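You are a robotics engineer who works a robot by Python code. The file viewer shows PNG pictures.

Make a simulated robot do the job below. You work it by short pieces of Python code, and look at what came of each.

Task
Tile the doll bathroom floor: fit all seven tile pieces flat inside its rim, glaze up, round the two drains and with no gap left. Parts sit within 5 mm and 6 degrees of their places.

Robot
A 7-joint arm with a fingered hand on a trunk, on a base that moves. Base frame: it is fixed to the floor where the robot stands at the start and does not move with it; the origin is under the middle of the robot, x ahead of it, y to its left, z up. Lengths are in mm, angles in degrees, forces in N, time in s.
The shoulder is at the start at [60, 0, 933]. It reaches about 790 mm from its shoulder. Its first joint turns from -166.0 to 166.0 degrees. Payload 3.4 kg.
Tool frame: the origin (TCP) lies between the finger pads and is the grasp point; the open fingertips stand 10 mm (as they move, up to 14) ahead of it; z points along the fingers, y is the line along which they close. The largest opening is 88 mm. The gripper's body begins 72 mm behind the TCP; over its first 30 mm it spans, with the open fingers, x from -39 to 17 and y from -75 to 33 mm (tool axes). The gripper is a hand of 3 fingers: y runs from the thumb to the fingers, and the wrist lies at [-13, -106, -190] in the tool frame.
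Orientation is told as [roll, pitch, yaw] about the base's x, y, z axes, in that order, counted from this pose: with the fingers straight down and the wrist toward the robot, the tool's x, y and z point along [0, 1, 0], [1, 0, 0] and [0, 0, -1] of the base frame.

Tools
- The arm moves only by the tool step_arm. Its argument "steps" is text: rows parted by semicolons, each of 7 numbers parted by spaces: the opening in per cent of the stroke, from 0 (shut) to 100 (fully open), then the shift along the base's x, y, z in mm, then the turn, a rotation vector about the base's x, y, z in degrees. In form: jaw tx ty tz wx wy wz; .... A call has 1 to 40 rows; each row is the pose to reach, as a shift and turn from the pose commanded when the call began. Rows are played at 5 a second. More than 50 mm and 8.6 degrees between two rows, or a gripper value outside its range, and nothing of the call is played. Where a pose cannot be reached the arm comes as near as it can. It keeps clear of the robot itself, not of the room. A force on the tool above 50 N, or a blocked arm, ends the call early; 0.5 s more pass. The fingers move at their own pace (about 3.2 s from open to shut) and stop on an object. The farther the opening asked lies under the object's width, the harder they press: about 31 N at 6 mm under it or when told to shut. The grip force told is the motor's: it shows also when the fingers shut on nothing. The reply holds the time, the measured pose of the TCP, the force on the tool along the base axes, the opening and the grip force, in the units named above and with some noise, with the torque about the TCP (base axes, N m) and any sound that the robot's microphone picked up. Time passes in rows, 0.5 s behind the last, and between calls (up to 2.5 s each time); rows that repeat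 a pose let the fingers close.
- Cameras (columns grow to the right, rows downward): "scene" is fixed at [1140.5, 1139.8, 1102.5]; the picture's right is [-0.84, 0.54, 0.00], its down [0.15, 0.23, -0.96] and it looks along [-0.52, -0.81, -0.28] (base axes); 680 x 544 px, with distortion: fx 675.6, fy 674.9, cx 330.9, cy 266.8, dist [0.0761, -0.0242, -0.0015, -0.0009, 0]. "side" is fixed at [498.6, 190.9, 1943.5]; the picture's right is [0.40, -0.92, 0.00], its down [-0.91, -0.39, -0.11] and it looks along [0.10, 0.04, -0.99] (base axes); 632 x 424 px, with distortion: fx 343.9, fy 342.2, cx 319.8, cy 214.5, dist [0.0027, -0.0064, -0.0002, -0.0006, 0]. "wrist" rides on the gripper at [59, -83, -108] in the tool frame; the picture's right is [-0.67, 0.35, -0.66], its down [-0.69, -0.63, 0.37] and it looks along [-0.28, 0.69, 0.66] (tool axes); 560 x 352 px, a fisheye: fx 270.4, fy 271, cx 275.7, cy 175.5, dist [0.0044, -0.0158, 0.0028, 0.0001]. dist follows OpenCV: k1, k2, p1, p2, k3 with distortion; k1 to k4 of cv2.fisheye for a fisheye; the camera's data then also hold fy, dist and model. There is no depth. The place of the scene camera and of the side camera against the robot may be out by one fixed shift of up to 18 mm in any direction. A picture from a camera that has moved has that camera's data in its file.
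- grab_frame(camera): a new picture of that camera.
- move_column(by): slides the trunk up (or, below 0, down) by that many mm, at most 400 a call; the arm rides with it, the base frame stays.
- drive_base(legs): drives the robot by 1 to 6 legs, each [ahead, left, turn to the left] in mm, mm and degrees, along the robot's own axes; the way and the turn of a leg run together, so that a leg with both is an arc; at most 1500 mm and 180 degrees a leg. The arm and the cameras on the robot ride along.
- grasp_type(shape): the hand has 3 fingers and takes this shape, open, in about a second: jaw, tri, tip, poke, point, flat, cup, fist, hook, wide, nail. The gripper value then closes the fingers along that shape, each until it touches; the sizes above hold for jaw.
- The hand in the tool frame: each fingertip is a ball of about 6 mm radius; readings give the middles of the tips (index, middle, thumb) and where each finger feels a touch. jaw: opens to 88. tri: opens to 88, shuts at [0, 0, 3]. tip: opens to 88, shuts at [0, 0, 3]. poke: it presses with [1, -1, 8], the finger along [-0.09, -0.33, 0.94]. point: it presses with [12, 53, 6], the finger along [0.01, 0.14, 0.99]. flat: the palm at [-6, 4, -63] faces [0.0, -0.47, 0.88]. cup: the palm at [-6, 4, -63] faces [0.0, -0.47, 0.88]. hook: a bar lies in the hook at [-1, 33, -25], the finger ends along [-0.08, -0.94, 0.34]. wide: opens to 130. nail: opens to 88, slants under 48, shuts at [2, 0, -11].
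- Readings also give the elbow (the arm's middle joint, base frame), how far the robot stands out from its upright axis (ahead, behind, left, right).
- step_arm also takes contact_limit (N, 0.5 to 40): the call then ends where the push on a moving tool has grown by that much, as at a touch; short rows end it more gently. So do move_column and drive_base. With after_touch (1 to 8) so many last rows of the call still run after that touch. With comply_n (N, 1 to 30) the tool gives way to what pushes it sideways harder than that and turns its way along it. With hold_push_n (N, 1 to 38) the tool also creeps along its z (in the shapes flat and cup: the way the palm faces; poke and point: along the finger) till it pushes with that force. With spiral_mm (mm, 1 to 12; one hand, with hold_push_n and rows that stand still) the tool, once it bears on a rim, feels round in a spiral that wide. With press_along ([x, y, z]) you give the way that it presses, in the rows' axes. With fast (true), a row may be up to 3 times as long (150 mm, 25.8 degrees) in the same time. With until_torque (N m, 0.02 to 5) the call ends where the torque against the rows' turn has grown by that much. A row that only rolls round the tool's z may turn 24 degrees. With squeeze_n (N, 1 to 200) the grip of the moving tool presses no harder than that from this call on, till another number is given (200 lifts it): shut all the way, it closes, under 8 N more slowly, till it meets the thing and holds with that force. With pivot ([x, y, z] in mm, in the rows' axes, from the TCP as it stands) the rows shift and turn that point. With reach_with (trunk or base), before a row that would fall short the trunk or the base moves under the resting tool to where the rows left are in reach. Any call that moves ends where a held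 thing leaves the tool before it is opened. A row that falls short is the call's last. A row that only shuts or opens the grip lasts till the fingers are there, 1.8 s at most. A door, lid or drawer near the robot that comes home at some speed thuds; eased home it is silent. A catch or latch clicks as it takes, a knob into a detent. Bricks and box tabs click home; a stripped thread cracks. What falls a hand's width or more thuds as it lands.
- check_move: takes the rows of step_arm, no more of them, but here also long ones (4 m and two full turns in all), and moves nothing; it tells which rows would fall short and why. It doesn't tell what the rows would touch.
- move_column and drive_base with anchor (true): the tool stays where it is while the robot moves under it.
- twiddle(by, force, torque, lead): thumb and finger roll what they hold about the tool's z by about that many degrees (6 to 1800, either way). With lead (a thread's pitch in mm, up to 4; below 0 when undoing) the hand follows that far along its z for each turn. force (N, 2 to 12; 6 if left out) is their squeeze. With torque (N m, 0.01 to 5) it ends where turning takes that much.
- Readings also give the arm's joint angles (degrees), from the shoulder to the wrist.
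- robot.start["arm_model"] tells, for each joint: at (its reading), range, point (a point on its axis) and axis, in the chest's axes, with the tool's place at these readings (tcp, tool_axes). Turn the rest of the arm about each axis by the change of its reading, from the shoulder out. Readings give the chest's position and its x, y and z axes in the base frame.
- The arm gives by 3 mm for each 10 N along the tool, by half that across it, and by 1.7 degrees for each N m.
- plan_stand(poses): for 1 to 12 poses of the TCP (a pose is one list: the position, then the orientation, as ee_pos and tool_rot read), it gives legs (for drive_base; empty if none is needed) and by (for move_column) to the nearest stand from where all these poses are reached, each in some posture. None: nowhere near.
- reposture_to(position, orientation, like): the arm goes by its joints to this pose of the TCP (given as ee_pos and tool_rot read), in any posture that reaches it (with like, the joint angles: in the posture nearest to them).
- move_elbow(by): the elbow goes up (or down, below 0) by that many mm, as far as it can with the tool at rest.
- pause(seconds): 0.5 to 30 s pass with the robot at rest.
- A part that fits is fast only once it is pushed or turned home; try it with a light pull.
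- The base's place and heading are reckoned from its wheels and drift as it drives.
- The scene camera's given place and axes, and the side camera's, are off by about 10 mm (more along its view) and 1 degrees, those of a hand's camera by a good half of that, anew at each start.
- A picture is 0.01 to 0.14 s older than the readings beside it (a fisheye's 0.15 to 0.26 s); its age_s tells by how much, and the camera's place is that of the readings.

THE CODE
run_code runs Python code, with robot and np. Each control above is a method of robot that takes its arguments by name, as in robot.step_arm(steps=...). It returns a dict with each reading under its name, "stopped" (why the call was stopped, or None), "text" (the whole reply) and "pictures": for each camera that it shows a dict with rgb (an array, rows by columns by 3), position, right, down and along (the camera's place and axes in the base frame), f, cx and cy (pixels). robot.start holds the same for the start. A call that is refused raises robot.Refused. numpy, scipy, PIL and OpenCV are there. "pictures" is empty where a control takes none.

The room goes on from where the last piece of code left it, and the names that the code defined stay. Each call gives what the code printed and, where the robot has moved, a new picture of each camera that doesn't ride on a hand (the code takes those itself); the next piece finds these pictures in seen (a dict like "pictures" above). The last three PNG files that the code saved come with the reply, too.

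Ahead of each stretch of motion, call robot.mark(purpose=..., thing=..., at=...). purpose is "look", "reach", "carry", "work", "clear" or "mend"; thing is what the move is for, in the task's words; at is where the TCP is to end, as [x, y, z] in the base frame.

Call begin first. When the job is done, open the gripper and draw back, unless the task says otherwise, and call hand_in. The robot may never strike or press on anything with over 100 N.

Request:
begin()

```text
The code runs in /workdir/runs/start0.
clock: 0.0
ee_pos: [226.2, 335.5, 1039.5]
tool_rot: [-0.1, 0.0, 0.0]
contact_force: [0.0, 0.6, 0.2]
torque: [0.03, -0.03, -0.01]
grip_width: 87.4
grip_force: 0.1
shape: jaw
fingertips: [[5.1, 48.9, 2.1], [-8.1, 49.7, 2.7], [0.1, -50.2, 0.5]]
joint angles: [6.4, -18.1, 70.4, 93.6, -16.7, 76.7, 67.2]
elbow: [-7.5, 39.3, 1181.7]
trunk travel left (down, up): [-406.0, 184.0]
robot x, y, heading: [-2.6, 4.1, -0.2]
stands out: [290.0, 270.0, 413.0, 281.0]
chest position: [-0.7, -0.2, 932.2]
chest axes: [[1.0, 0.0, 0.0009], [0.0, 1.0, -0.001], [-0.0009, 0.001, 1.0]]
at 0 s; pictures: scene, side
```

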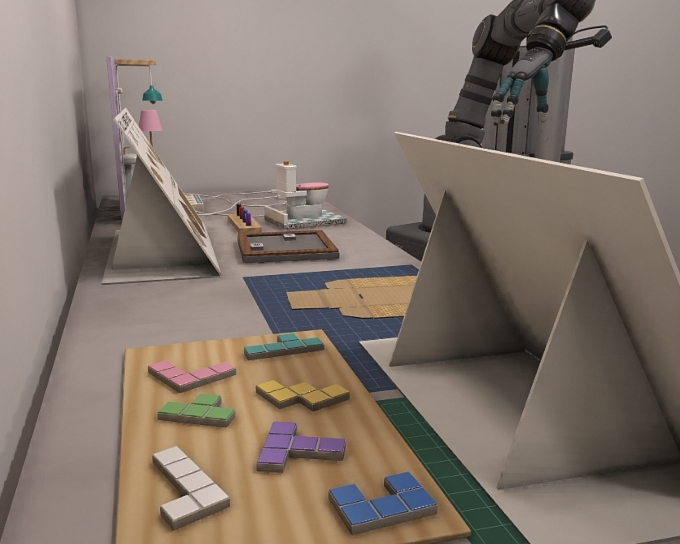

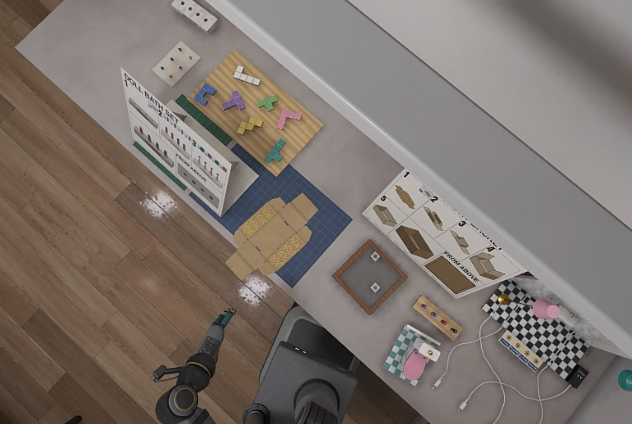

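```python
import cv2, pickle
from PIL import Image
S=robot.start
print({k:(v if k!='pictures' else None) for k,v in S.items()})
for c,p in S['pictures'].items():
    print(c,{k:v for k,v in p.items() if k!='rgb'})
def crop(img,x0,y0,x1,y1,s,name):
    im=cv2.resize(img[y0:y1,x0:x1],None,fx=s,fy=s,interpolation=cv2.INTER_CUBIC)
    Image.fromarray(im).save(name)
    return im
crop(S['pictures']['side']['rgb'],170,40,340,190,7,'a.png')
crop(S['pictures']['side']['rgb'],320,225,420,325,10,'b.png')
crop(S['pictures']['scene']['rgb'],110,310,480,544,3.5,'c.png')
```

```text
{'stopped': None, 'text': 'clock: 0.0\nee_pos: [226.2, 335.5, 1039.5]\ntool_rot: [-0.1, 0.0, 0.0]\ncontact_force: [0.0, 0.6, 0.2]\ntorque: [0.03, -0.03, -0.01]\ngrip_width: 87.4\ngrip_force: 0.1\nshape: jaw\nfingertips: [[5.1, 48.9, 2.1], [-8.1, 49.7, 2.7], [0.1, -50.2, 0.5]]\njoint angles: [6.4, -18.1, 70.4, 93.6, -16.7, 76.7, 67.2]\nelbow: [-7.5, 39.3, 1181.7]\ntrunk travel left (down, up): [-406.0, 184.0]\nrobot x, y, heading: [-2.6, 4.1, -0.2]\nstands out: [290.0, 270.0, 413.0, 281.0]\nchest position: [-0.7, -0.2, 932.2]\nchest axes: [[1.0, 0.0, 0.0009], [0.0, 1.0, -0.001], [-0.0009, 0.001, 1.0]]', 'clock': 0.0, 'ee_pos': [226.2, 335.5, 1039.5], 'tool_rot': [-0.1, 0.0, 0.0], 'contact_force': [0.0, 0.6, 0.2], 'torque': [0.03, -0.03, -0.01], 'grip_width': 87.4, 'grip_force': 0.1, 'shape': 'jaw', 'fingertips': [[5.1, 48.9, 2.1], [-8.1, 49.7, 2.7], [0.1, -50.2, 0.5]], 'joint angles': [6.4, -18.1, 70.4, 93.6, -16.7, 76.7, 67.2], 'elbow': [-7.5, 39.3, 1181.7], 'trunk travel left (down, up)': [-406.0, 184.0], 'robot x, y, heading': [-2.6, 4.1, -0.2], 'stands out': [290.0, 270.0, 413.0, 281.0], 'chest position': [-0.7, -0.2, 932.2], 'chest axes': [[1.0, 0.0, 0.0009], [0.0, 1.0, -0.001], [-0.0009, 0.001, 1.0]],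 'pictures': None, 'arm_model': {'at': [6.4, -18.08, 70.45, 93.59, -16.7, 76.74, 67.17], 'range': [[-164.0, 164.0], [-84.0, 118.0], [-147.0, 147.0], [2.0, 147.0], [-164.0, 164.0], [-115.0, 115.0], [-172.0, 172.0]], 'point': [[60.7, -0.8, -153.2], [60.9, -0.9, 0.3], [36.8, 1.7, 74.6], [-4.8, 38.7, 251.5], [29.3, 130.9, 288.6], [122.2, 320.4, 298.1], [164.3, 320.4, 242.1]], 'axis': [[-0.0009, 0.001, -1.0], [0.1115, 0.9938, 0.0009], [-0.3076, 0.0337, 0.9509], [-0.8532, 0.4328, -0.2913], [0.4398, 0.897, 0.0446], [-0.7366, 0.3887, -0.5536], [0.601, 0.0007, -0.7992]], 'slides': [False, False, False, False, False, False, False], 'tcp': [227.9, 333.3, 108.2], 'tool_axes': [[0.0002, 1.0, 0.001], [1.0, -0.0002, -0.001], [-0.001, 0.001, -1.0]]}}
scene {'position': array([1140.5, 1139.8, 1102.5]), 'right': array([-0.839 ,  0.5441,  0.    ]), 'down': array([ 0.1519,  0.2343, -0.9602]), 'along': array([-0.5225, -0.8057, -0.2792]), 'f': 675.6, 'cx': 330.9, 'cy': 266.8, 'fy': 674.9, 'dist': array([ 0.0761, -0.0242, -0.0015, -0.0009,  0.    ]), 'model': 'radial', 'age_s': 0.096}
wrist {'position': array([ 143.8,  393.4, 1148.3]), 'right': array([ 0.3482, -0.6685,  0.6572]), 'down': array([-0.6295, -0.6863, -0.3645]), 'along': array([ 0.6947, -0.2867, -0.6598]), 'f': 270.4, 'cx': 275.7, 'cy': 175.5, 'fy': 271.0, 'dist': array([ 0.0044, -0.0158,  0.0028,  0.0001]), 'model': 'fisheye', 'age_s': 0.177}
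side {'position': array([ 498.6,  190.9, 1943.5]), 'right': array([ 0.3965, -0.9181,  0.    ]), 'down': array([-0.9128, -0.3942, -0.1069]), 'along': array([ 0.0981,  0.0424, -0.9943]), 'f': 343.9, 'cx': 319.8, 'cy': 214.5, 'fy': 342.2, 'dist': array([ 0.0027, -0.0064, -0.0002, -0.0006,  0.    ]), 'model': 'radial', 'age_s': 0.08}
at 0 s; pictures: a.png, b.png, c.png
```

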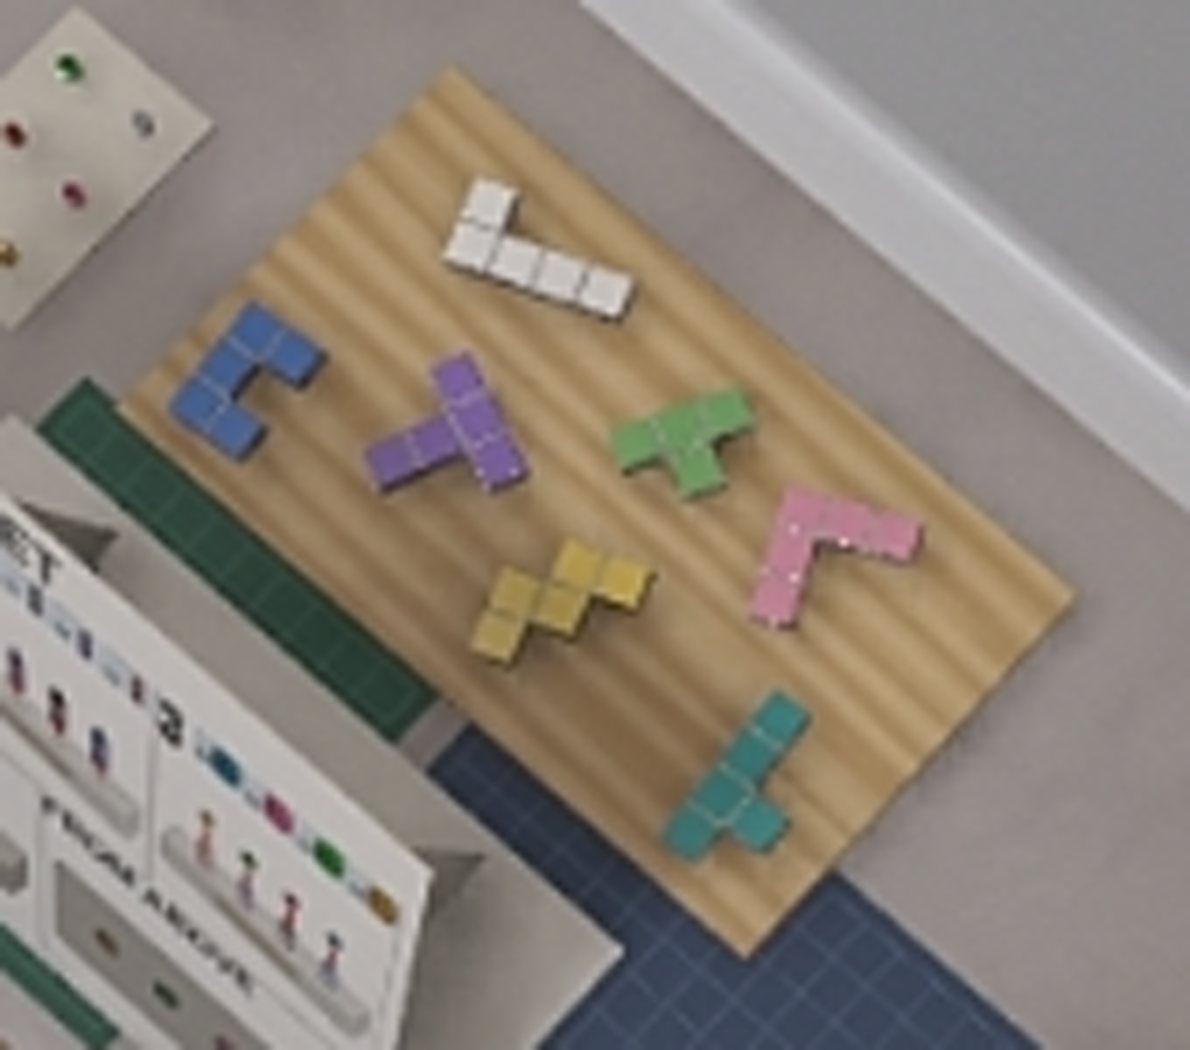

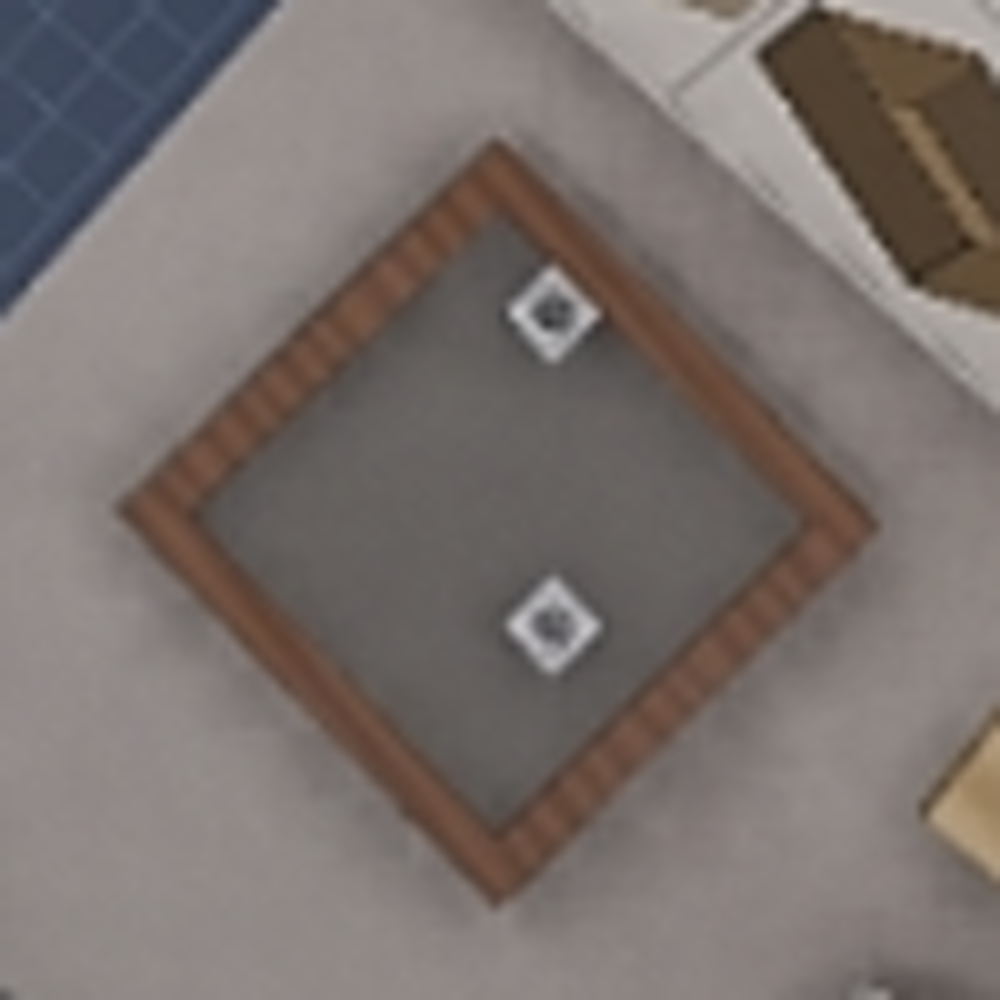

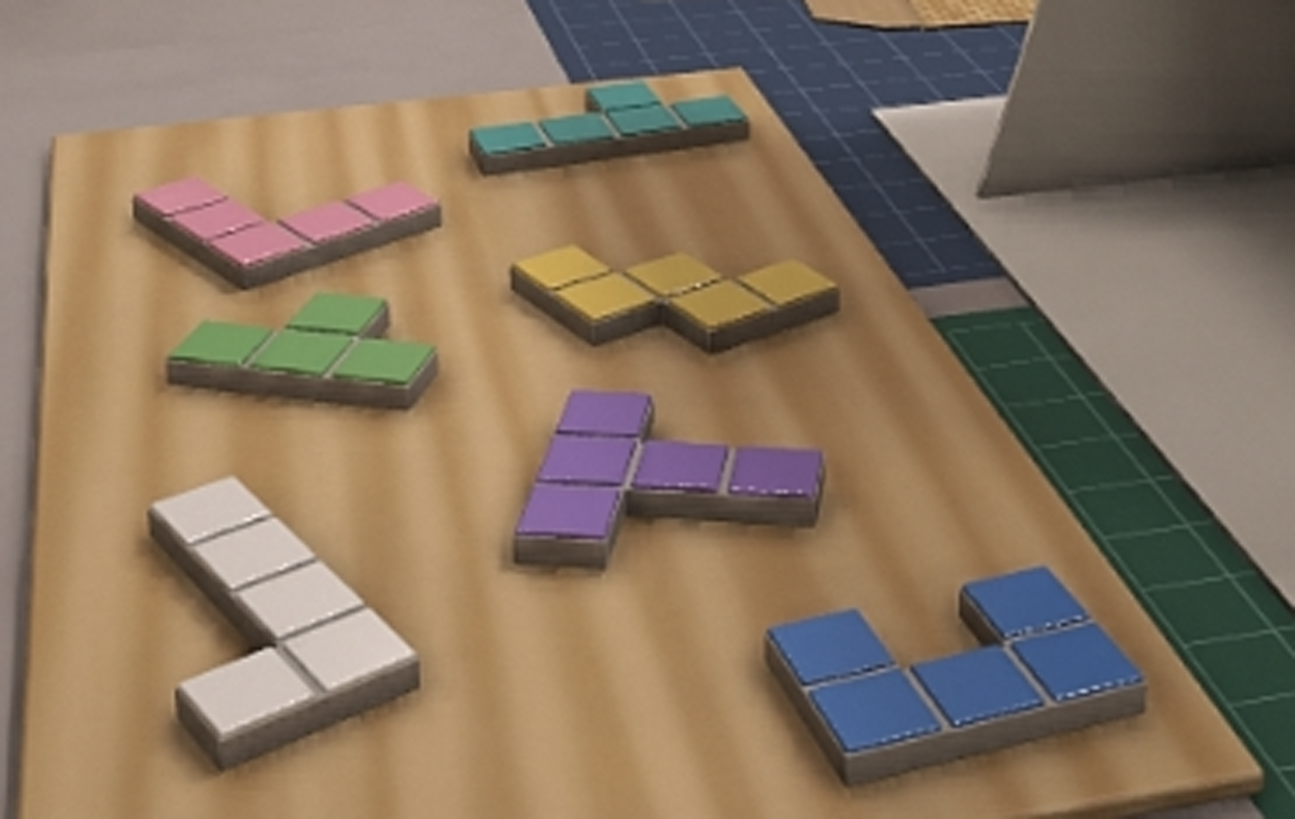

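```python
from scipy.spatial.transform import Rotation as Rot
from scipy.optimize import least_squares
def camR(p):
    R=np.array([p['right'],p['down'],p['along']],float)
    u,_,vt=np.linalg.svd(R); return u@vt
def Kof(p): return np.array([[p['f'],0,p['cx']],[0,p['fy'],p['cy']],[0,0,1.]])
def proj(p,P):
    P=np.atleast_2d(np.array(P,float)); c=(P-p['position'])@camR(p).T
    d=p['dist']
    if p['model']=='fisheye':
        r=np.hypot(c[:,0],c[:,1]); th=np.arctan2(r,c[:,2])
        td=th*(1+d[0]*th**2+d[1]*th**4+d[2]*th**6+d[3]*th**8)
        x=c[:,0]/np.maximum(r,1e-9)*td; y=c[:,1]/np.maximum(r,1e-9)*td
    else:
        a=c[:,0]/c[:,2]; b=c[:,1]/c[:,2]; r2=a*a+b*b
        k=1+d[0]*r2+d[1]*r2*r2+d[4]*r2**3
        x=a*k+2*d[2]*a*b+d[3]*(r2+2*a*a); y=b*k+d[2]*(r2+2*b*b)+2*d[3]*a*b
    return np.c_[x*p['f']+p['cx'],y*p['fy']+p['cy']]
def rays(p,uv):
    uv=np.array(uv,float).reshape(-1,1,2)
    if p['model']=='fisheye':
        x=(uv[:,0,0]-p['cx'])/p['f']; y=(uv[:,0,1]-p['cy'])/p['fy']; td=np.hypot(x,y); th=td.copy(); d=p['dist']
        for i in range(20): th=td/(1+d[0]*th**2+d[1]*th**4+d[2]*th**6+d[3]*th**8)
        c=np.c_[x/np.maximum(td,1e-9)*np.sin(th),y/np.maximum(td,1e-9)*np.sin(th),np.cos(th)]
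    else:
        n=cv2.undistortPoints(uv,Kof(p),np.array(p['dist'])).reshape(-1,2)
        c=np.c_[n,np.ones(len(n))]
    w=c@camR(p); return w/np.linalg.norm(w,axis=1)[:,None]
def onz(p,uv,z):
    r=rays(p,uv); t=(z-p['position'][2])/r[:,2]; return p['position']+r*t[:,None]
def tri(obs):
    A=np.zeros((3,3)); b=np.zeros(3)
    for p,uv in obs:
        r=rays(p,uv)[0]; M=np.eye(3)-np.outer(r,r); A+=M; b+=M@p['position']
    X=np.linalg.solve(A,b)
    return X,[np.linalg.norm(np.cross(X-p['position'],rays(p,uv)[0])) for p,uv in obs]
def grab(cam,n=1):
    acc=None
    for i in range(n):
        r=robot.grab_frame(camera=cam); p=r['pictures'][cam]
        acc=p['rgb'].astype(np.float32) if acc is None else acc+p['rgb']
    p=dict(p); p['f32']=acc/n; p['rgb']=np.clip(acc/n+.5,0,255).astype(np.uint8); p['reading']={k:v for k,v in r.items() if k!='pictures'}
    return p
sc0=grab('scene',6); sd0=grab('side',6); w0=grab('wrist',2)
print(w0['reading'])
crop(w0['rgb'],0,0,560,352,2.5,'a.png')
crop(sc0['rgb'],220,210,360,280,9,'b.png')
crop(sd0['rgb'],0,0,632,424,2.4,'c.png')
```

```text
{'stopped': None, 'text': 'taken', 'taken': ''}
at 0 s; pictures: a.png, b.png, c.png
```

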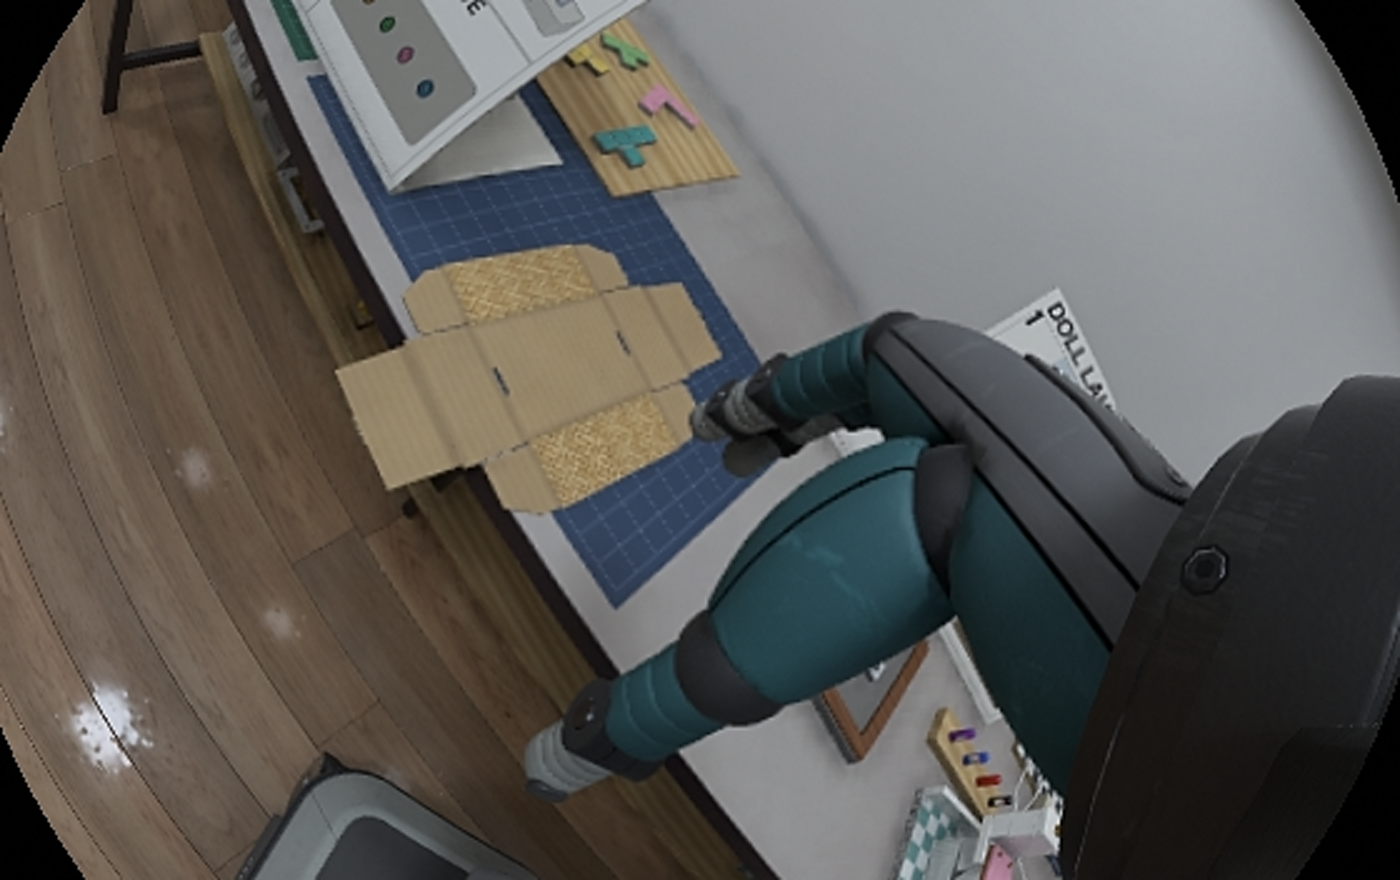

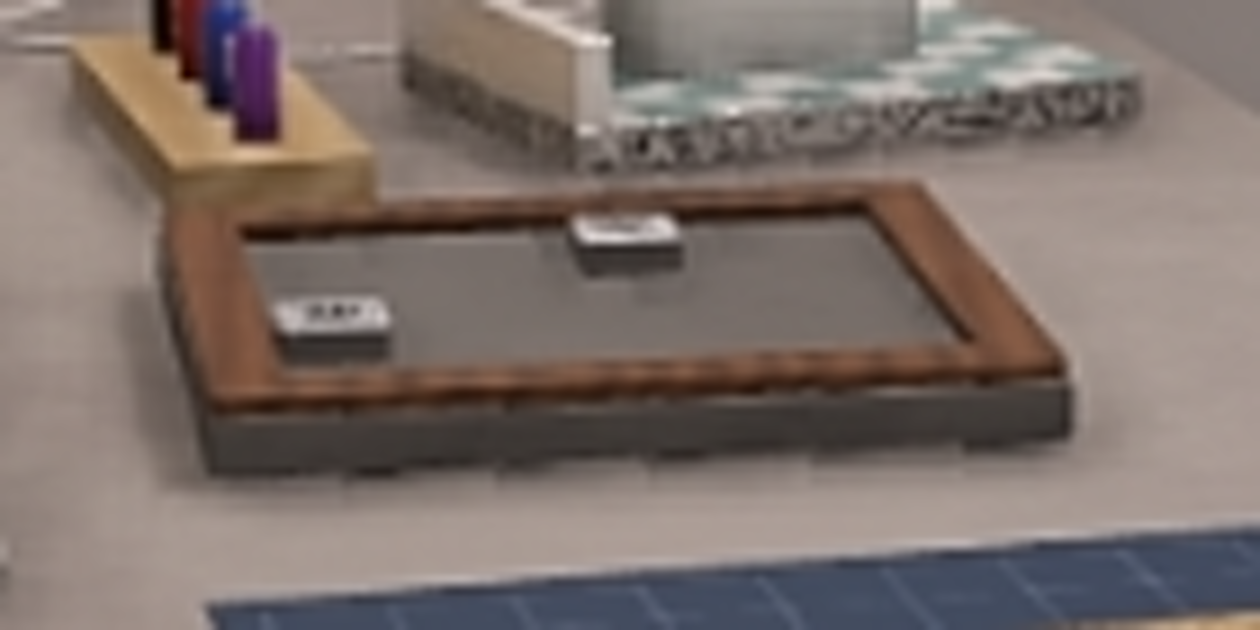

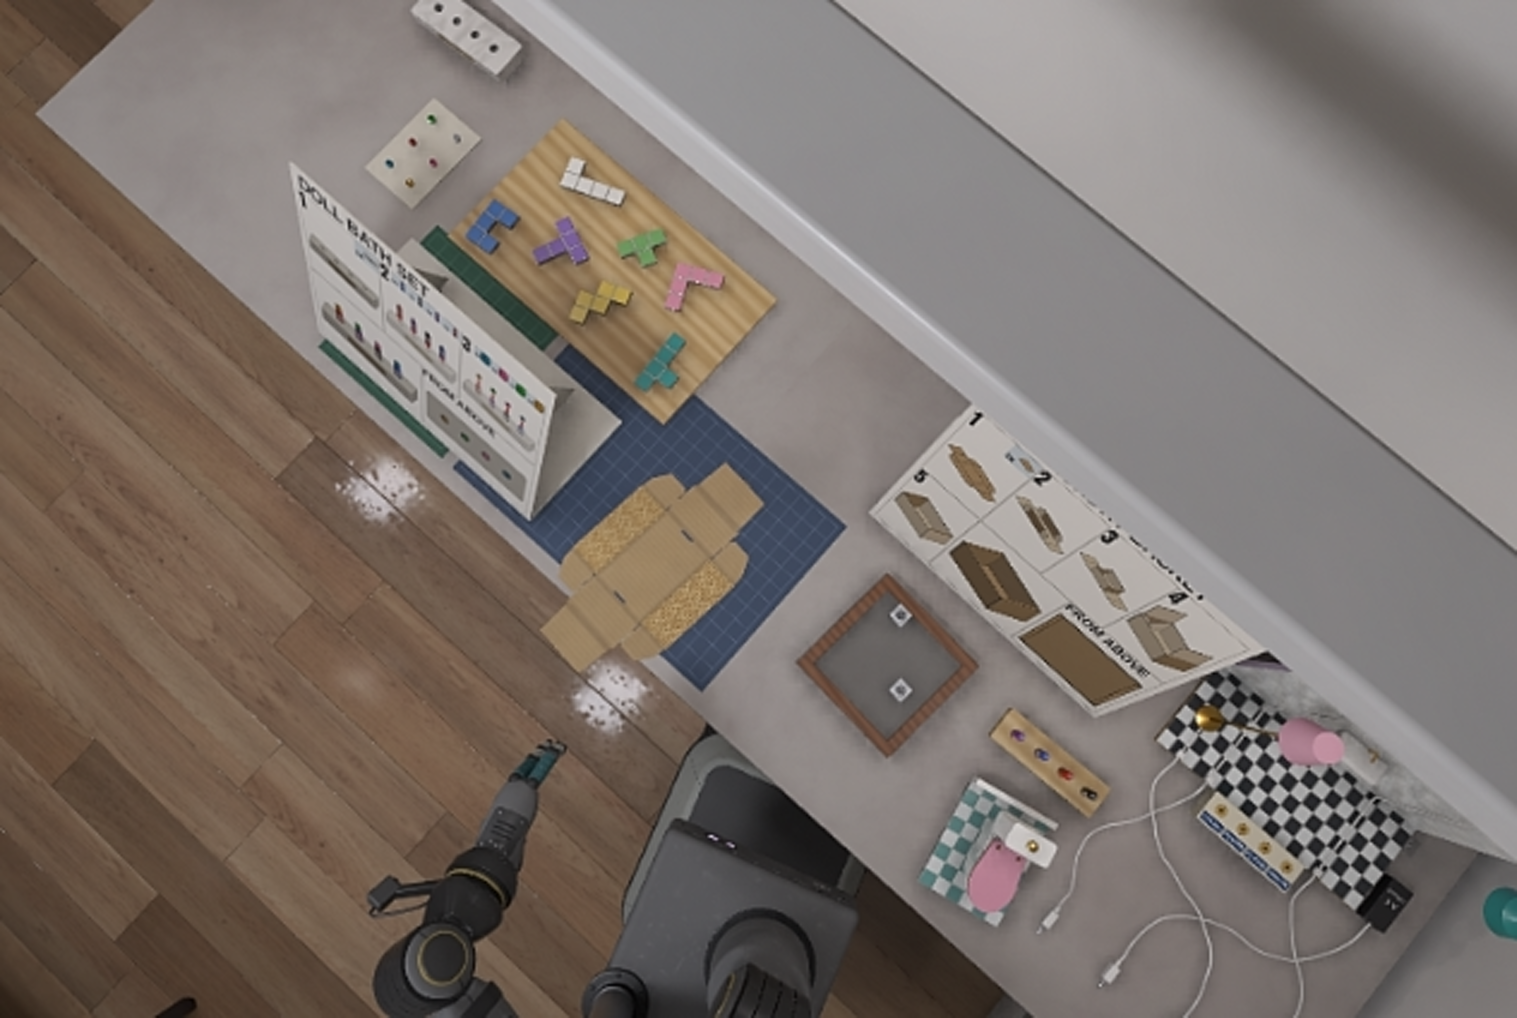

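```python
def uc(x0,y0,s,u,v): return (x0+(u+.5)/s-.5,y0+(v+.5)/s-.5)
A=lambda u,v:uc(170,40,7,u,v); B=lambda u,v:uc(320,225,10,u,v); C=lambda u,v:uc(110,310,3.5,u,v); D=lambda u,v:uc(220,210,9,u,v); E=lambda u,v:uc(0,0,2.4,u,v); W=lambda u,v:uc(0,0,2.5,u,v)
pts={
'rim top':[(sd0,B(497,137)),(sc0,D(212,397))],
'rim left':[(sd0,B(118,510)),(sc0,D(1065,357))],
'rim right':[(sd0,B(880,525)),(sc0,D(167,210))],
'rim bot':[(sd0,B(498,910)),(sc0,D(917,180))],
'drain1':[(sd0,B(553,314)),(sc0,D(333,312))],
'drain2':[(sd0,B(553,626)),(sc0,D(625,224))],
'board R':[(sd0,A(1077,597)),(sc0,C(53,137)),(w0,W(738,175))],
'board B':[(sd0,A(746,958)),(sc0,C(741,67)),(w0,W(613,196))],
'board L':[(sd0,A(116,405)),(sc0,C(1262,775))],
'mat corner':[(sd0,E(847,526)),(sc0,D(206,606))],
'mat corner2':[(sd0,E(702,691)),(w0,W(617,608))],
'easel top R':[(sd0,E(556,395)),(sc0,(395.5,132.5))],
'easel top L':[(sd0,E(291,162)),(sc0,(641,178))],
'easel base':[(sd0,A(624,950)),(sc0,C(874,111)),(w0,W(562,163))],
'easel foot':[(sd0,E(531,519)),(w0,W(392,193))],
'easel2 foot':[(sd0,E(870,514)),(sc0,(220,275))],
'easel2 top':[(w0,W(1058,289)),(sc0,(115,120))],
}
for k,o in pts.items():
    X,r=tri(o); print(k,X.round(1),np.round(r,1))
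for k,uv in {'table edge a':E(37,113),'table edge b':E(702,723),'table edge c':E(1030,1015),'wall a':E(490,0),'toilet':E(1030,846),'bottles':E(1018,735)}.items():
    print(k,onz(sd0,uv,750).round(0))
```

```text
rim top [614.3  50.  777.4] [9.9 9.9]
rim left [448.6 117.3 778.3] [10.9 10.9]
rim right [ 544.5 -118.3  774. ] [9.6 9.6]
rim bot [378.4 -50.7 774.6] [11.9 11.9]
drain1 [566.3  10.1 780.3] [9.9 9.9]
drain2 [471.  -30.2 779.5] [10.8 10.8]
board R [923.3 352.6 774.8] [11.6  8.4  7.1]
board B [686.1 427.7 775.4] [10.8  8.   6.3]
board L [815.4 838.1 774.3] [5.6 5.6]
mat corner [654.5 126.9 759.4] [9. 9.]
mat corner2 [354.1 227.6 797.1] [1. 1.]
easel top R [ 625.3  499.5 1031.6] [7.1 7.1]
easel top L [ 750.   894.4 1038.9] [4.2 4.2]
easel base [665.7 484.5 773.1] [10.7  7.4  7.2]
easel foot [476.3 537.6 792.6] [5.2 5.2]
easel2 foot [684.4 103.1 761.4] [9.9 9.9]
easel2 top [ 834.8   53.2 1034.3] [9. 9.]
table edge a [[ 745. 1523.  750.]]
table edge b [[307. 210. 750.]]
table edge c [[ 125. -360.  750.]]
wall a [[1190.  962.  750.]]
toilet [[ 333. -278.  750.]]
bottles [[ 468. -207.  750.]]
at 0 s; pictures: none, as the robot has not moved
```

```python
# image-handed coordinates (x right, y down seen from above)
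shapes={'L':[(0,0),(1,0),(2,0),(3,0),(0,-1)],'Y':[(0,0),(1,0),(2,0),(3,0),(1,1)],'U':[(0,0),(1,0),(2,0),(0,1),(2,1)],
'T':[(0,0),(1,0),(2,0),(1,1),(1,2)],'t':[(0,0),(1,0),(2,0),(1,1)],'W':[(0,0),(0,1),(1,1),(1,2),(2,2)],'V':[(0,0),(1,0),(2,0),(0,1),(0,2)]}
def oris(c,flip=False):
    out=set()
    for f in ([1,-1] if flip else [1]):
        d=[(x*f,y) for x,y in c]
        for k in range(4):
            d=[(-y,x) for x,y in d]; s=sorted(d); out.add(tuple((x-s[0][0],y-s[0][1]) for x,y in s))
    return out
def solve(flip=False):
    O={k:oris(v,flip) for k,v in shapes.items()}; sols=[]
    def rec(free,left,cur):
        if not left: sols.append(dict(cur)); return
        a=min(free)
        for k in left:
            for o in O[k]:
                cs={(a[0]+x,a[1]+y) for x,y in o}
                if cs<=free: cur[k]=cs; rec(free-cs,left-{k},cur); del cur[k]
    rec({(x,y) for x in range(6) for y in range(6)}-{(1,0),(4,3)},set(shapes),{})
    return sols
sols=solve(); print(len(sols),len(solve(True)))
for s in sols:
    g=[['#']*6 for _ in range(6)]
    for k,cs in s.items():
        for x,y in cs: g[y][x]=k
    print('\n'.join(' '.join(r) for r in g)); print()
crop(sd0['rgb'],130,280,400,424,5,'a.png')
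crop(sc0['rgb'],370,0,640,280,4,'b.png')
crop(w0['rgb'],190,0,320,100,10,'c.png')
```

```text
1 2
Y # t T T T
Y t t t T L
Y Y W W T L
Y W W V # L
U W U V L L
U U U V V V
at 0 s; pictures: a.png, b.png, c.png
```

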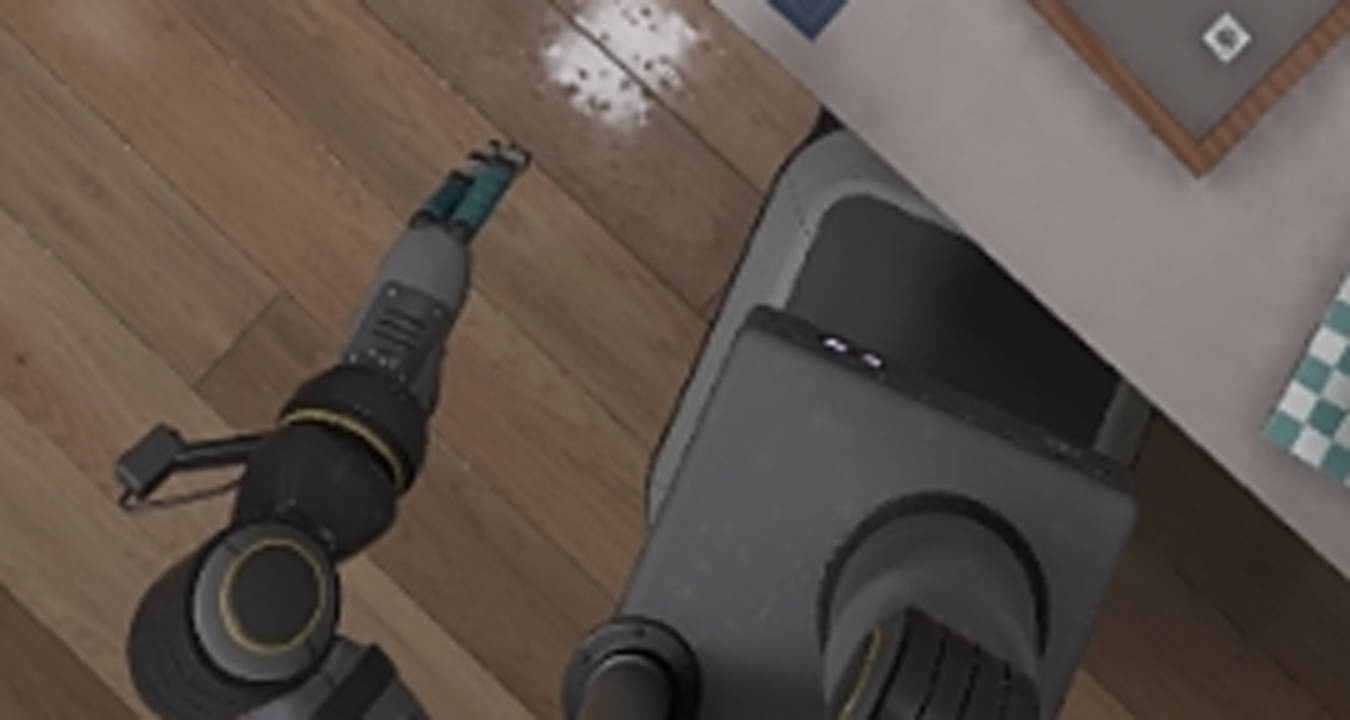

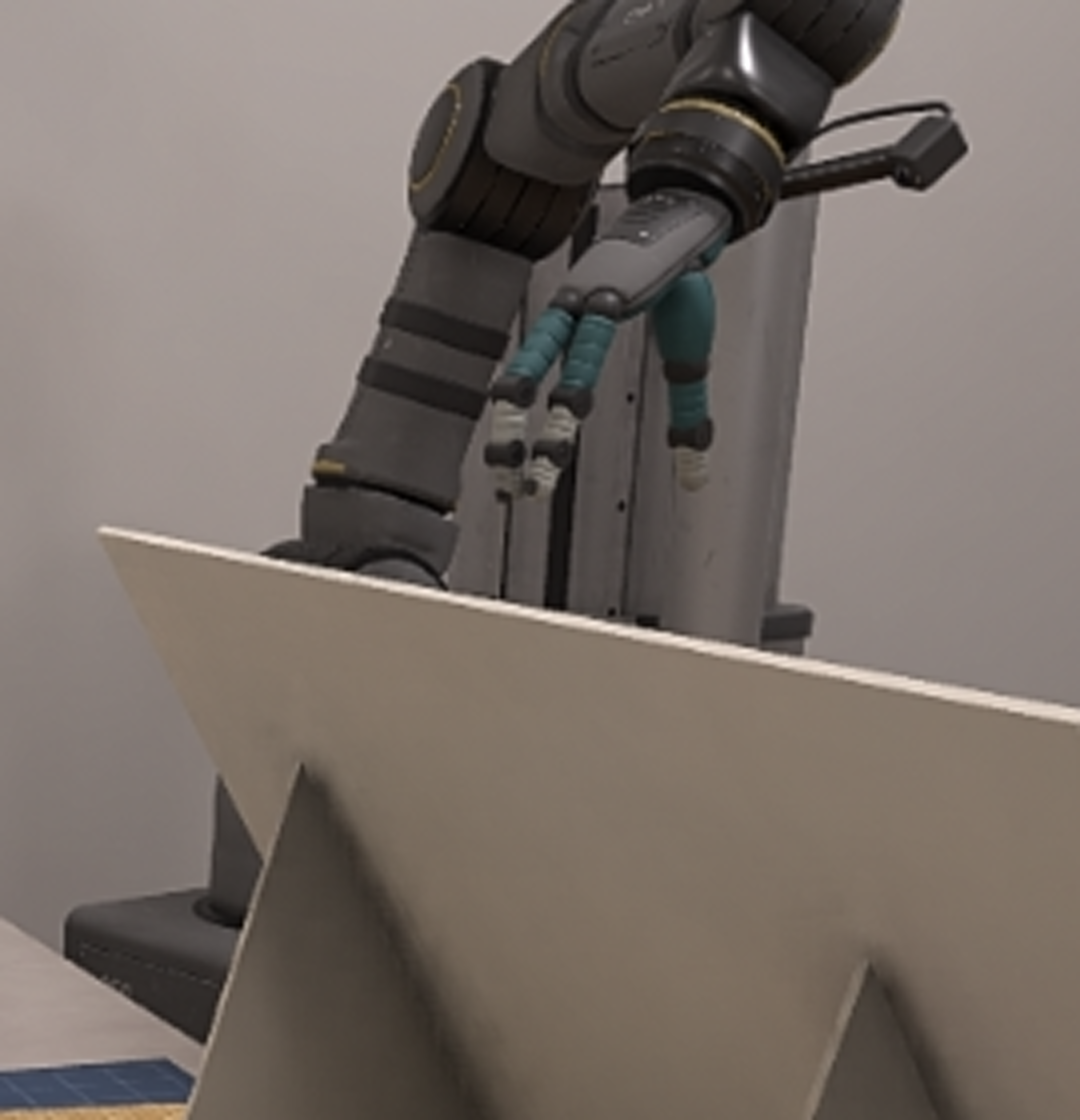

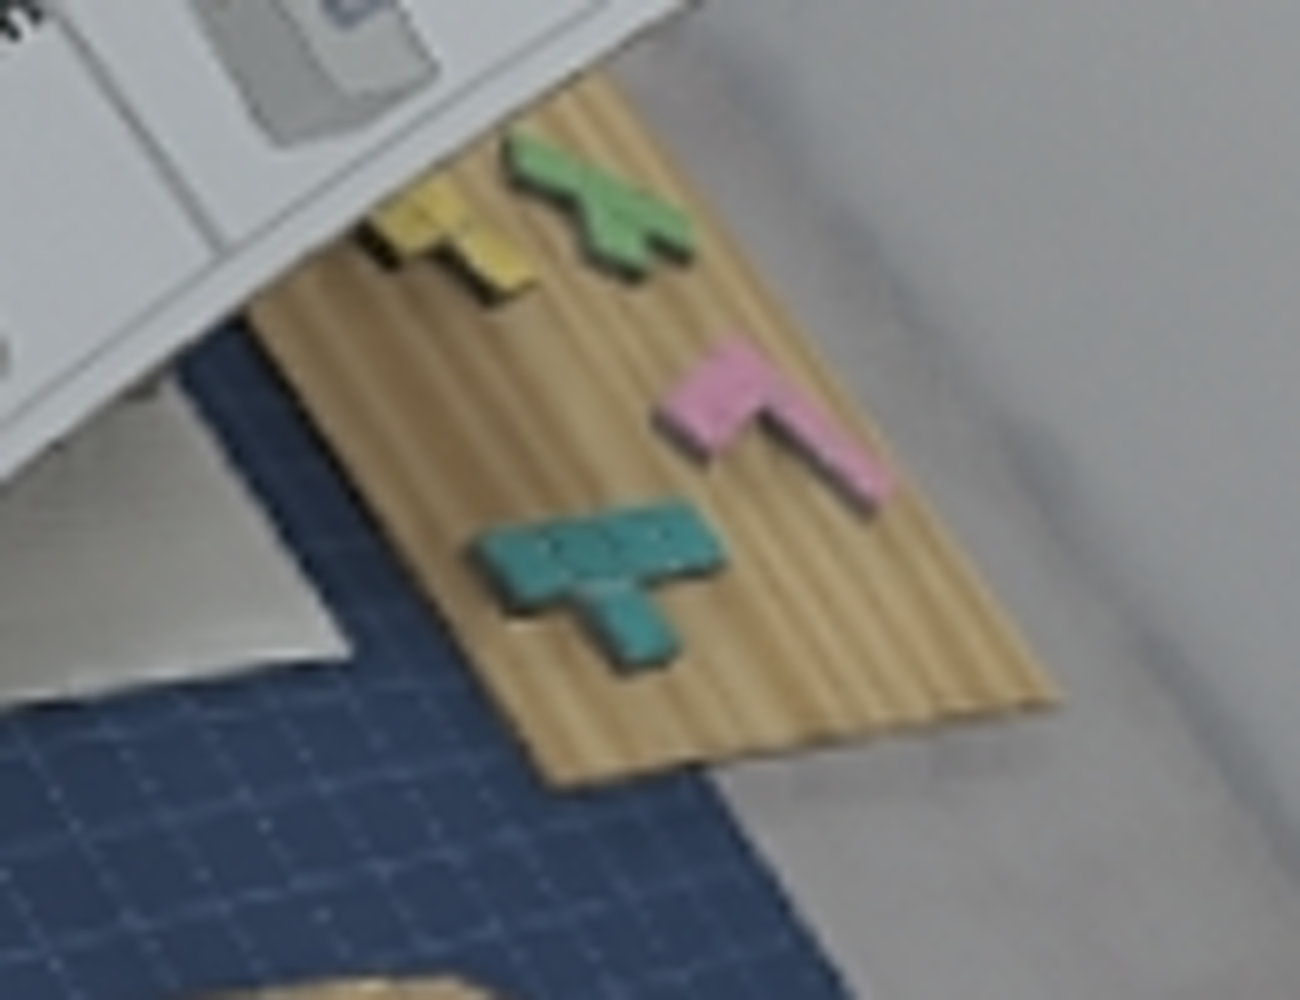

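```python
F=lambda u,v:uc(190,0,10,u,v); G=lambda u,v:uc(370,0,4,u,v); H=lambda u,v:uc(130,280,5,u,v)
R0=np.array([[0,1,0],[1,0,0],[0,0,-1.]]).T
def toolR(rpy): return Rot.from_euler('xyz',rpy,degrees=True).as_matrix()@R0
obsA={'L':[(472,248),(517,263),(562,279),(607,294),(490,205)],'U':[(198,405),(228,368),(255,328),(237,433),(297,360)],
'T':[(457,378),(478,420),(501,462),(432,443),(390,464)],'t':[(637,443),(682,428),(727,412),(698,472)],
'W':[(627,583),(581,567),(562,608),(516,594),(497,637)],'V':[(805,512),(850,524),(897,537),(790,557),(775,602)],'Y':[(692,832),(722,793),(752,757),(780,717),(760,825)]}
obsC={'L':[(352,650),(301,597),(255,552),(211,509),(247,692)],'U':[(1078,660),(977,686),(873,710),(1024,602),(829,646)],
'T':[(568,511),(588,458),(606,412),(681,466),(777,471)],'t':[(385,361),(303,352),(222,343),(337,313)],
'W':[(560,265),(608,294),(673,274),(724,302),(787,282)],'V':[(258,244),(217,219),(180,196),(328,222),(394,202)],'Y':[(708,110),(642,120),(576,129),(508,138),(623,97)]}
def adj(p,d):
    q=dict(p); R=camR(p); q['position']=p['position']+R.T@np.array(d[:3]); Rn=Rot.from_rotvec(np.radians(d[3:6])).as_matrix()@R
    q['right'],q['down'],q['along']=Rn; return q
def place(pose,cells,pitch,z):
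    c=np.array(cells,float).reshape(-1,2); th=np.radians(pose[2]); x=c[:,0]*pitch; y=-c[:,1]*pitch
    return np.c_[pose[0]+np.cos(th)*x-np.sin(th)*y,pose[1]+np.sin(th)*x+np.cos(th)*y,np.zeros(len(c))+z]
names=list(shapes)
init={}
for k in names:
    P=onz(sd0,[A(*u) for u in obsA[k]],780)
    r=min((least_squares(lambda q:(place(q,shapes[k],24,780)-P).ravel(),[P[0,0],P[0,1],t]) for t in (0,120,240)),key=lambda r:r.cost)
    init[k]=r.x
T0=toolR(S['tool_rot']); tips0=np.array(S['ee_pos'])+np.array(S['fingertips'])@T0.T
free=['drain1','drain2','easel top R','easel top L','easel base','easel foot','easel2 foot','easel2 top']
cid=lambda p:0 if p is sc0 else 1 if p is sd0 else 2
def res(x,show=False):
    cams=[adj(sc0,x[0:6]),adj(sd0,x[6:12]),adj(w0,x[12:18])]
    pitch,zt,zb,zr,zm,half=x[18:24]; fr=x[24:27]; r=[]
    r+=list(x[0:3]/12)+list(x[3:6]/.8)+list(x[6:9]/12)+list(x[9:12]/.8)+list(x[12:15]/4)+list(x[15:18]/.4)
    i=27
    def add(n,c,P,uv,s=.4):
        e=proj(cams[c],P)-np.array(uv).reshape(-1,2); r.extend(e.ravel()/s)
        if show: print(n,c,np.abs(e).max().round(2),end='; ')
    for k in names:
        P=place(x[i:i+3],shapes[k],pitch,zt); i+=3
        add(k,0,P,[C(*u) for u in obsC[k]]); add(k,1,P,[A(*u) for u in obsA[k]],.3)
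        if k=='Y': add(k,2,P[[0,3,4]],[F(522,558),F(683,532),F(637,622)],.6)
        if k=='V': add(k,2,P[[0,4,2]],[F(745,365),F(700,412),F(865,478)],.6)
    for n,c in zip(['rim top','rim right','rim bot','rim left'],[(-1,-1),(1,-1),(1,1),(-1,1)]):
        P=place(fr,[c],half,zr)
        for p,uv in pts[n]: add(n,cid(p),P,uv)
        if n=='rim bot': add(n,2,P,W(862,757),.8)
    for n,z in [('board R',zb),('board B',zb),('board L',zb),('mat corner',zm),('mat corner2',zm)]:
        P=[x[i],x[i+1],z]; i+=2
        for p,uv in pts[n]: add(n,cid(p),P,uv,.5)
        if show: print('\n',n,np.round(P,1))
    for n in free:
        P=x[i:i+3]; i+=3
        for p,uv in pts[n]: add(n,cid(p),P,uv,.7)
        if show: print('\n',n,np.round(P,1))
    add('tips',0,tips0,[G(540,478),G(505,478),G(691,472)],1.)
    add('tips',2,tips0[[0,2]],[W(708,420),W(553,768)],2.5)
    return np.array(r)
x0=np.r_[np.zeros(18),24,783,774,777,762,90,496,0,-112,np.concatenate([init[k] for k in names]),np.concatenate([tri(pts[n])[0][:2] for n in ['board R','board B','board L','mat corner','mat corner2']]),np.concatenate([tri(pts[n])[0] for n in free])]
r=least_squares(res,x0,loss='soft_l1'); xb=r.x; res(xb,True)
sig=np.sqrt(np.diag(np.linalg.inv(r.jac.T@r.jac)))
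print('\n',xb[:18].reshape(3,6).round(2)); print(xb[18:27].round(2),sig[18:27].round(2))
pose0={k:xb[27+3*i:30+3*i] for i,k in enumerate(names)}
for k in names: print(k,pose0[k].round(1))
scA,sdA,wA=adj(sc0,xb[0:6]),adj(sd0,xb[6:12]),adj(w0,xb[12:18])
```

```text
L 0 0.7; L 1 0.12; Y 0 0.43; Y 1 0.29; Y 2 0.49; U 0 0.47; U 1 0.6; T 0 0.44; T 1 0.39; t 0 0.3; t 1 0.15; W 0 0.97; W 1 0.44; V 0 0.37; V 1 0.25; V 2 0.58; rim top 1 0.28; rim top 0 0.24; rim right 1 0.08; rim right 0 0.39; rim bot 1 0.37; rim bot 0 0.16; rim bot 2 0.53; rim left 1 0.07; rim left 0 0.11; board R 1 0.45; board R 0 0.22; board R 2 0.71; 
 board R [924.5 353.3 782.7]
board B 1 0.09; board B 0 0.24; board B 2 0.4; 
 board B [687.4 427.8 782.7]
board L 1 0.22; board L 0 0.06; 
 board L [820.  837.4 782.7]
mat corner 1 0.16; mat corner 0 0.09; 
 mat corner [657.7 130.  777.9]
mat corner2 1 0.34; mat corner2 2 0.16; 
 mat corner2 [365.8 221.8 777.9]
drain1 1 0.03; drain1 0 0.02; 
 drain1 [571.   15.6 800.9]
drain2 1 0.06; drain2 0 0.05; 
 drain2 [477.6 -23.2 801.4]
easel top R 1 0.23; easel top R 0 0.11; 
 easel top R [ 626.4  496.7 1040.9]
easel top L 1 0.06; easel top L 0 0.01; 
 easel top L [ 754.5  895.6 1042. ]
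easel base 1 0.26; easel base 0 0.27; easel base 2 0.54; 
 easel base [666.8 484.9 779.8]
easel foot 1 0.38; easel foot 2 0.17; 
 easel foot [487.9 540.9 780.9]
easel2 foot 1 0.25; easel2 foot 0 0.16; 
 easel2 foot [687.7 106.1 780. ]
easel2 top 2 0.48; easel2 top 0 0.24; 
 easel2 top [ 827.9   57.5 1039.5]
tips 0 1.79; tips 2 1.73; 
 [[ 0.03  2.53  0.42 -0.88 -0.33 -0.01]
 [ 7.99  7.59  3.94 -0.92 -0.    0.31]
 [ 4.2  -0.57 -1.22 -0.08  0.65 -0.24]]
[  24.28  791.47  782.67  797.31  777.86   88.02  502.75    5.94 -112.5 ] [0.21 2.75 2.8  2.52 2.82 0.74 3.28 3.56 0.39]
L [965.9 705.4 -86.2]
Y [732.4 477.  -12.7]
U [835.1 795.9 -11.7]
T [899.2 681.7 230. ]
t [904.3 586.1 313.8]
W [ 835.8  560.  -176.8]
V [905.3 494.8 278.1]
at 0 s; pictures: none, as the robot has not moved
```

```python
TA=np.radians(-17.7); nv=np.array([np.cos(TA),np.sin(TA),0]); tv=np.array([-np.sin(TA),np.cos(TA),0])
def nt(P): P=np.atleast_2d(P); return np.c_[P@nv,P@tv,P[:,2]].round(1)
def onn(p,uv,n):
    r=rays(p,uv); t=(n-p['position']@nv)/(r@nv); return p['position']+r*t[:,None]
print('edge',nt(onz(sdA,[E(37,113),E(702,723),E(1030,1015)],776)))
print('edge w',nt(onz(wA,[W(245,0),W(520,520),W(778,878)],776)))
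print('back edge',nt(onz(scA,[(2,540),(95,225)],776)),nt(onz(wA,[W(700,100),W(850,290)],776)))
print('shelf rear',nt(onn(sdA,[E(835,0),E(1517,550)],830)))
print('platform',onz(sdA,[H(755,305),H(1135,480),H(620,610)],745).round(0))
print(tri([(sdA,H(1132,490)),(scA,G(68,912))]))
print('leg',nt(onz(wA,[W(110,112),W(408,512)],0)))
g=lambda im,gm=0.55:(255*(np.clip(im,0,255)/255.)**gm).astype(np.uint8)
w0=grab('wrist',8)
crop(g(w0['f32']),20,0,240,230,5,'a.png')
crop(g(w0['f32']),80,170,340,352,5,'b.png')
sc0=grab('scene',16)
crop(sc0['rgb'],140,410,450,540,5,'c.png')
```

```text
edge [[ 256.9 1655.8  776. ]
 [ 248.1  294.6  776. ]
 [ 252.5 -284.2  776. ]]
edge w [[257.2 917.2 776. ]
 [256.7 408.5 776. ]
 [252.9  71.2 776. ]]
back edge [[ 852.9  954.   776. ]
 [ 848.9 -199.2  776. ]] [[818.9 746.4 776. ]
 [876.5 422.9 776. ]]
shelf rear [[ 830.   613.3 1322.4]
 [ 830.   -70.2 1317.4]]
platform [[187. 188. 745.]
 [186. -89. 745.]
 [-24. 189. 745.]]
(array([184.42131046, -82.20255787, 770.91637889]), [np.float64(2.0770361574453213), np.float64(2.077036157445428)])
leg [[ 307.6 1605.     0. ]
 [ 547.6  517.5    0. ]]
at 0 s; pictures: a.png, b.png, c.png
```

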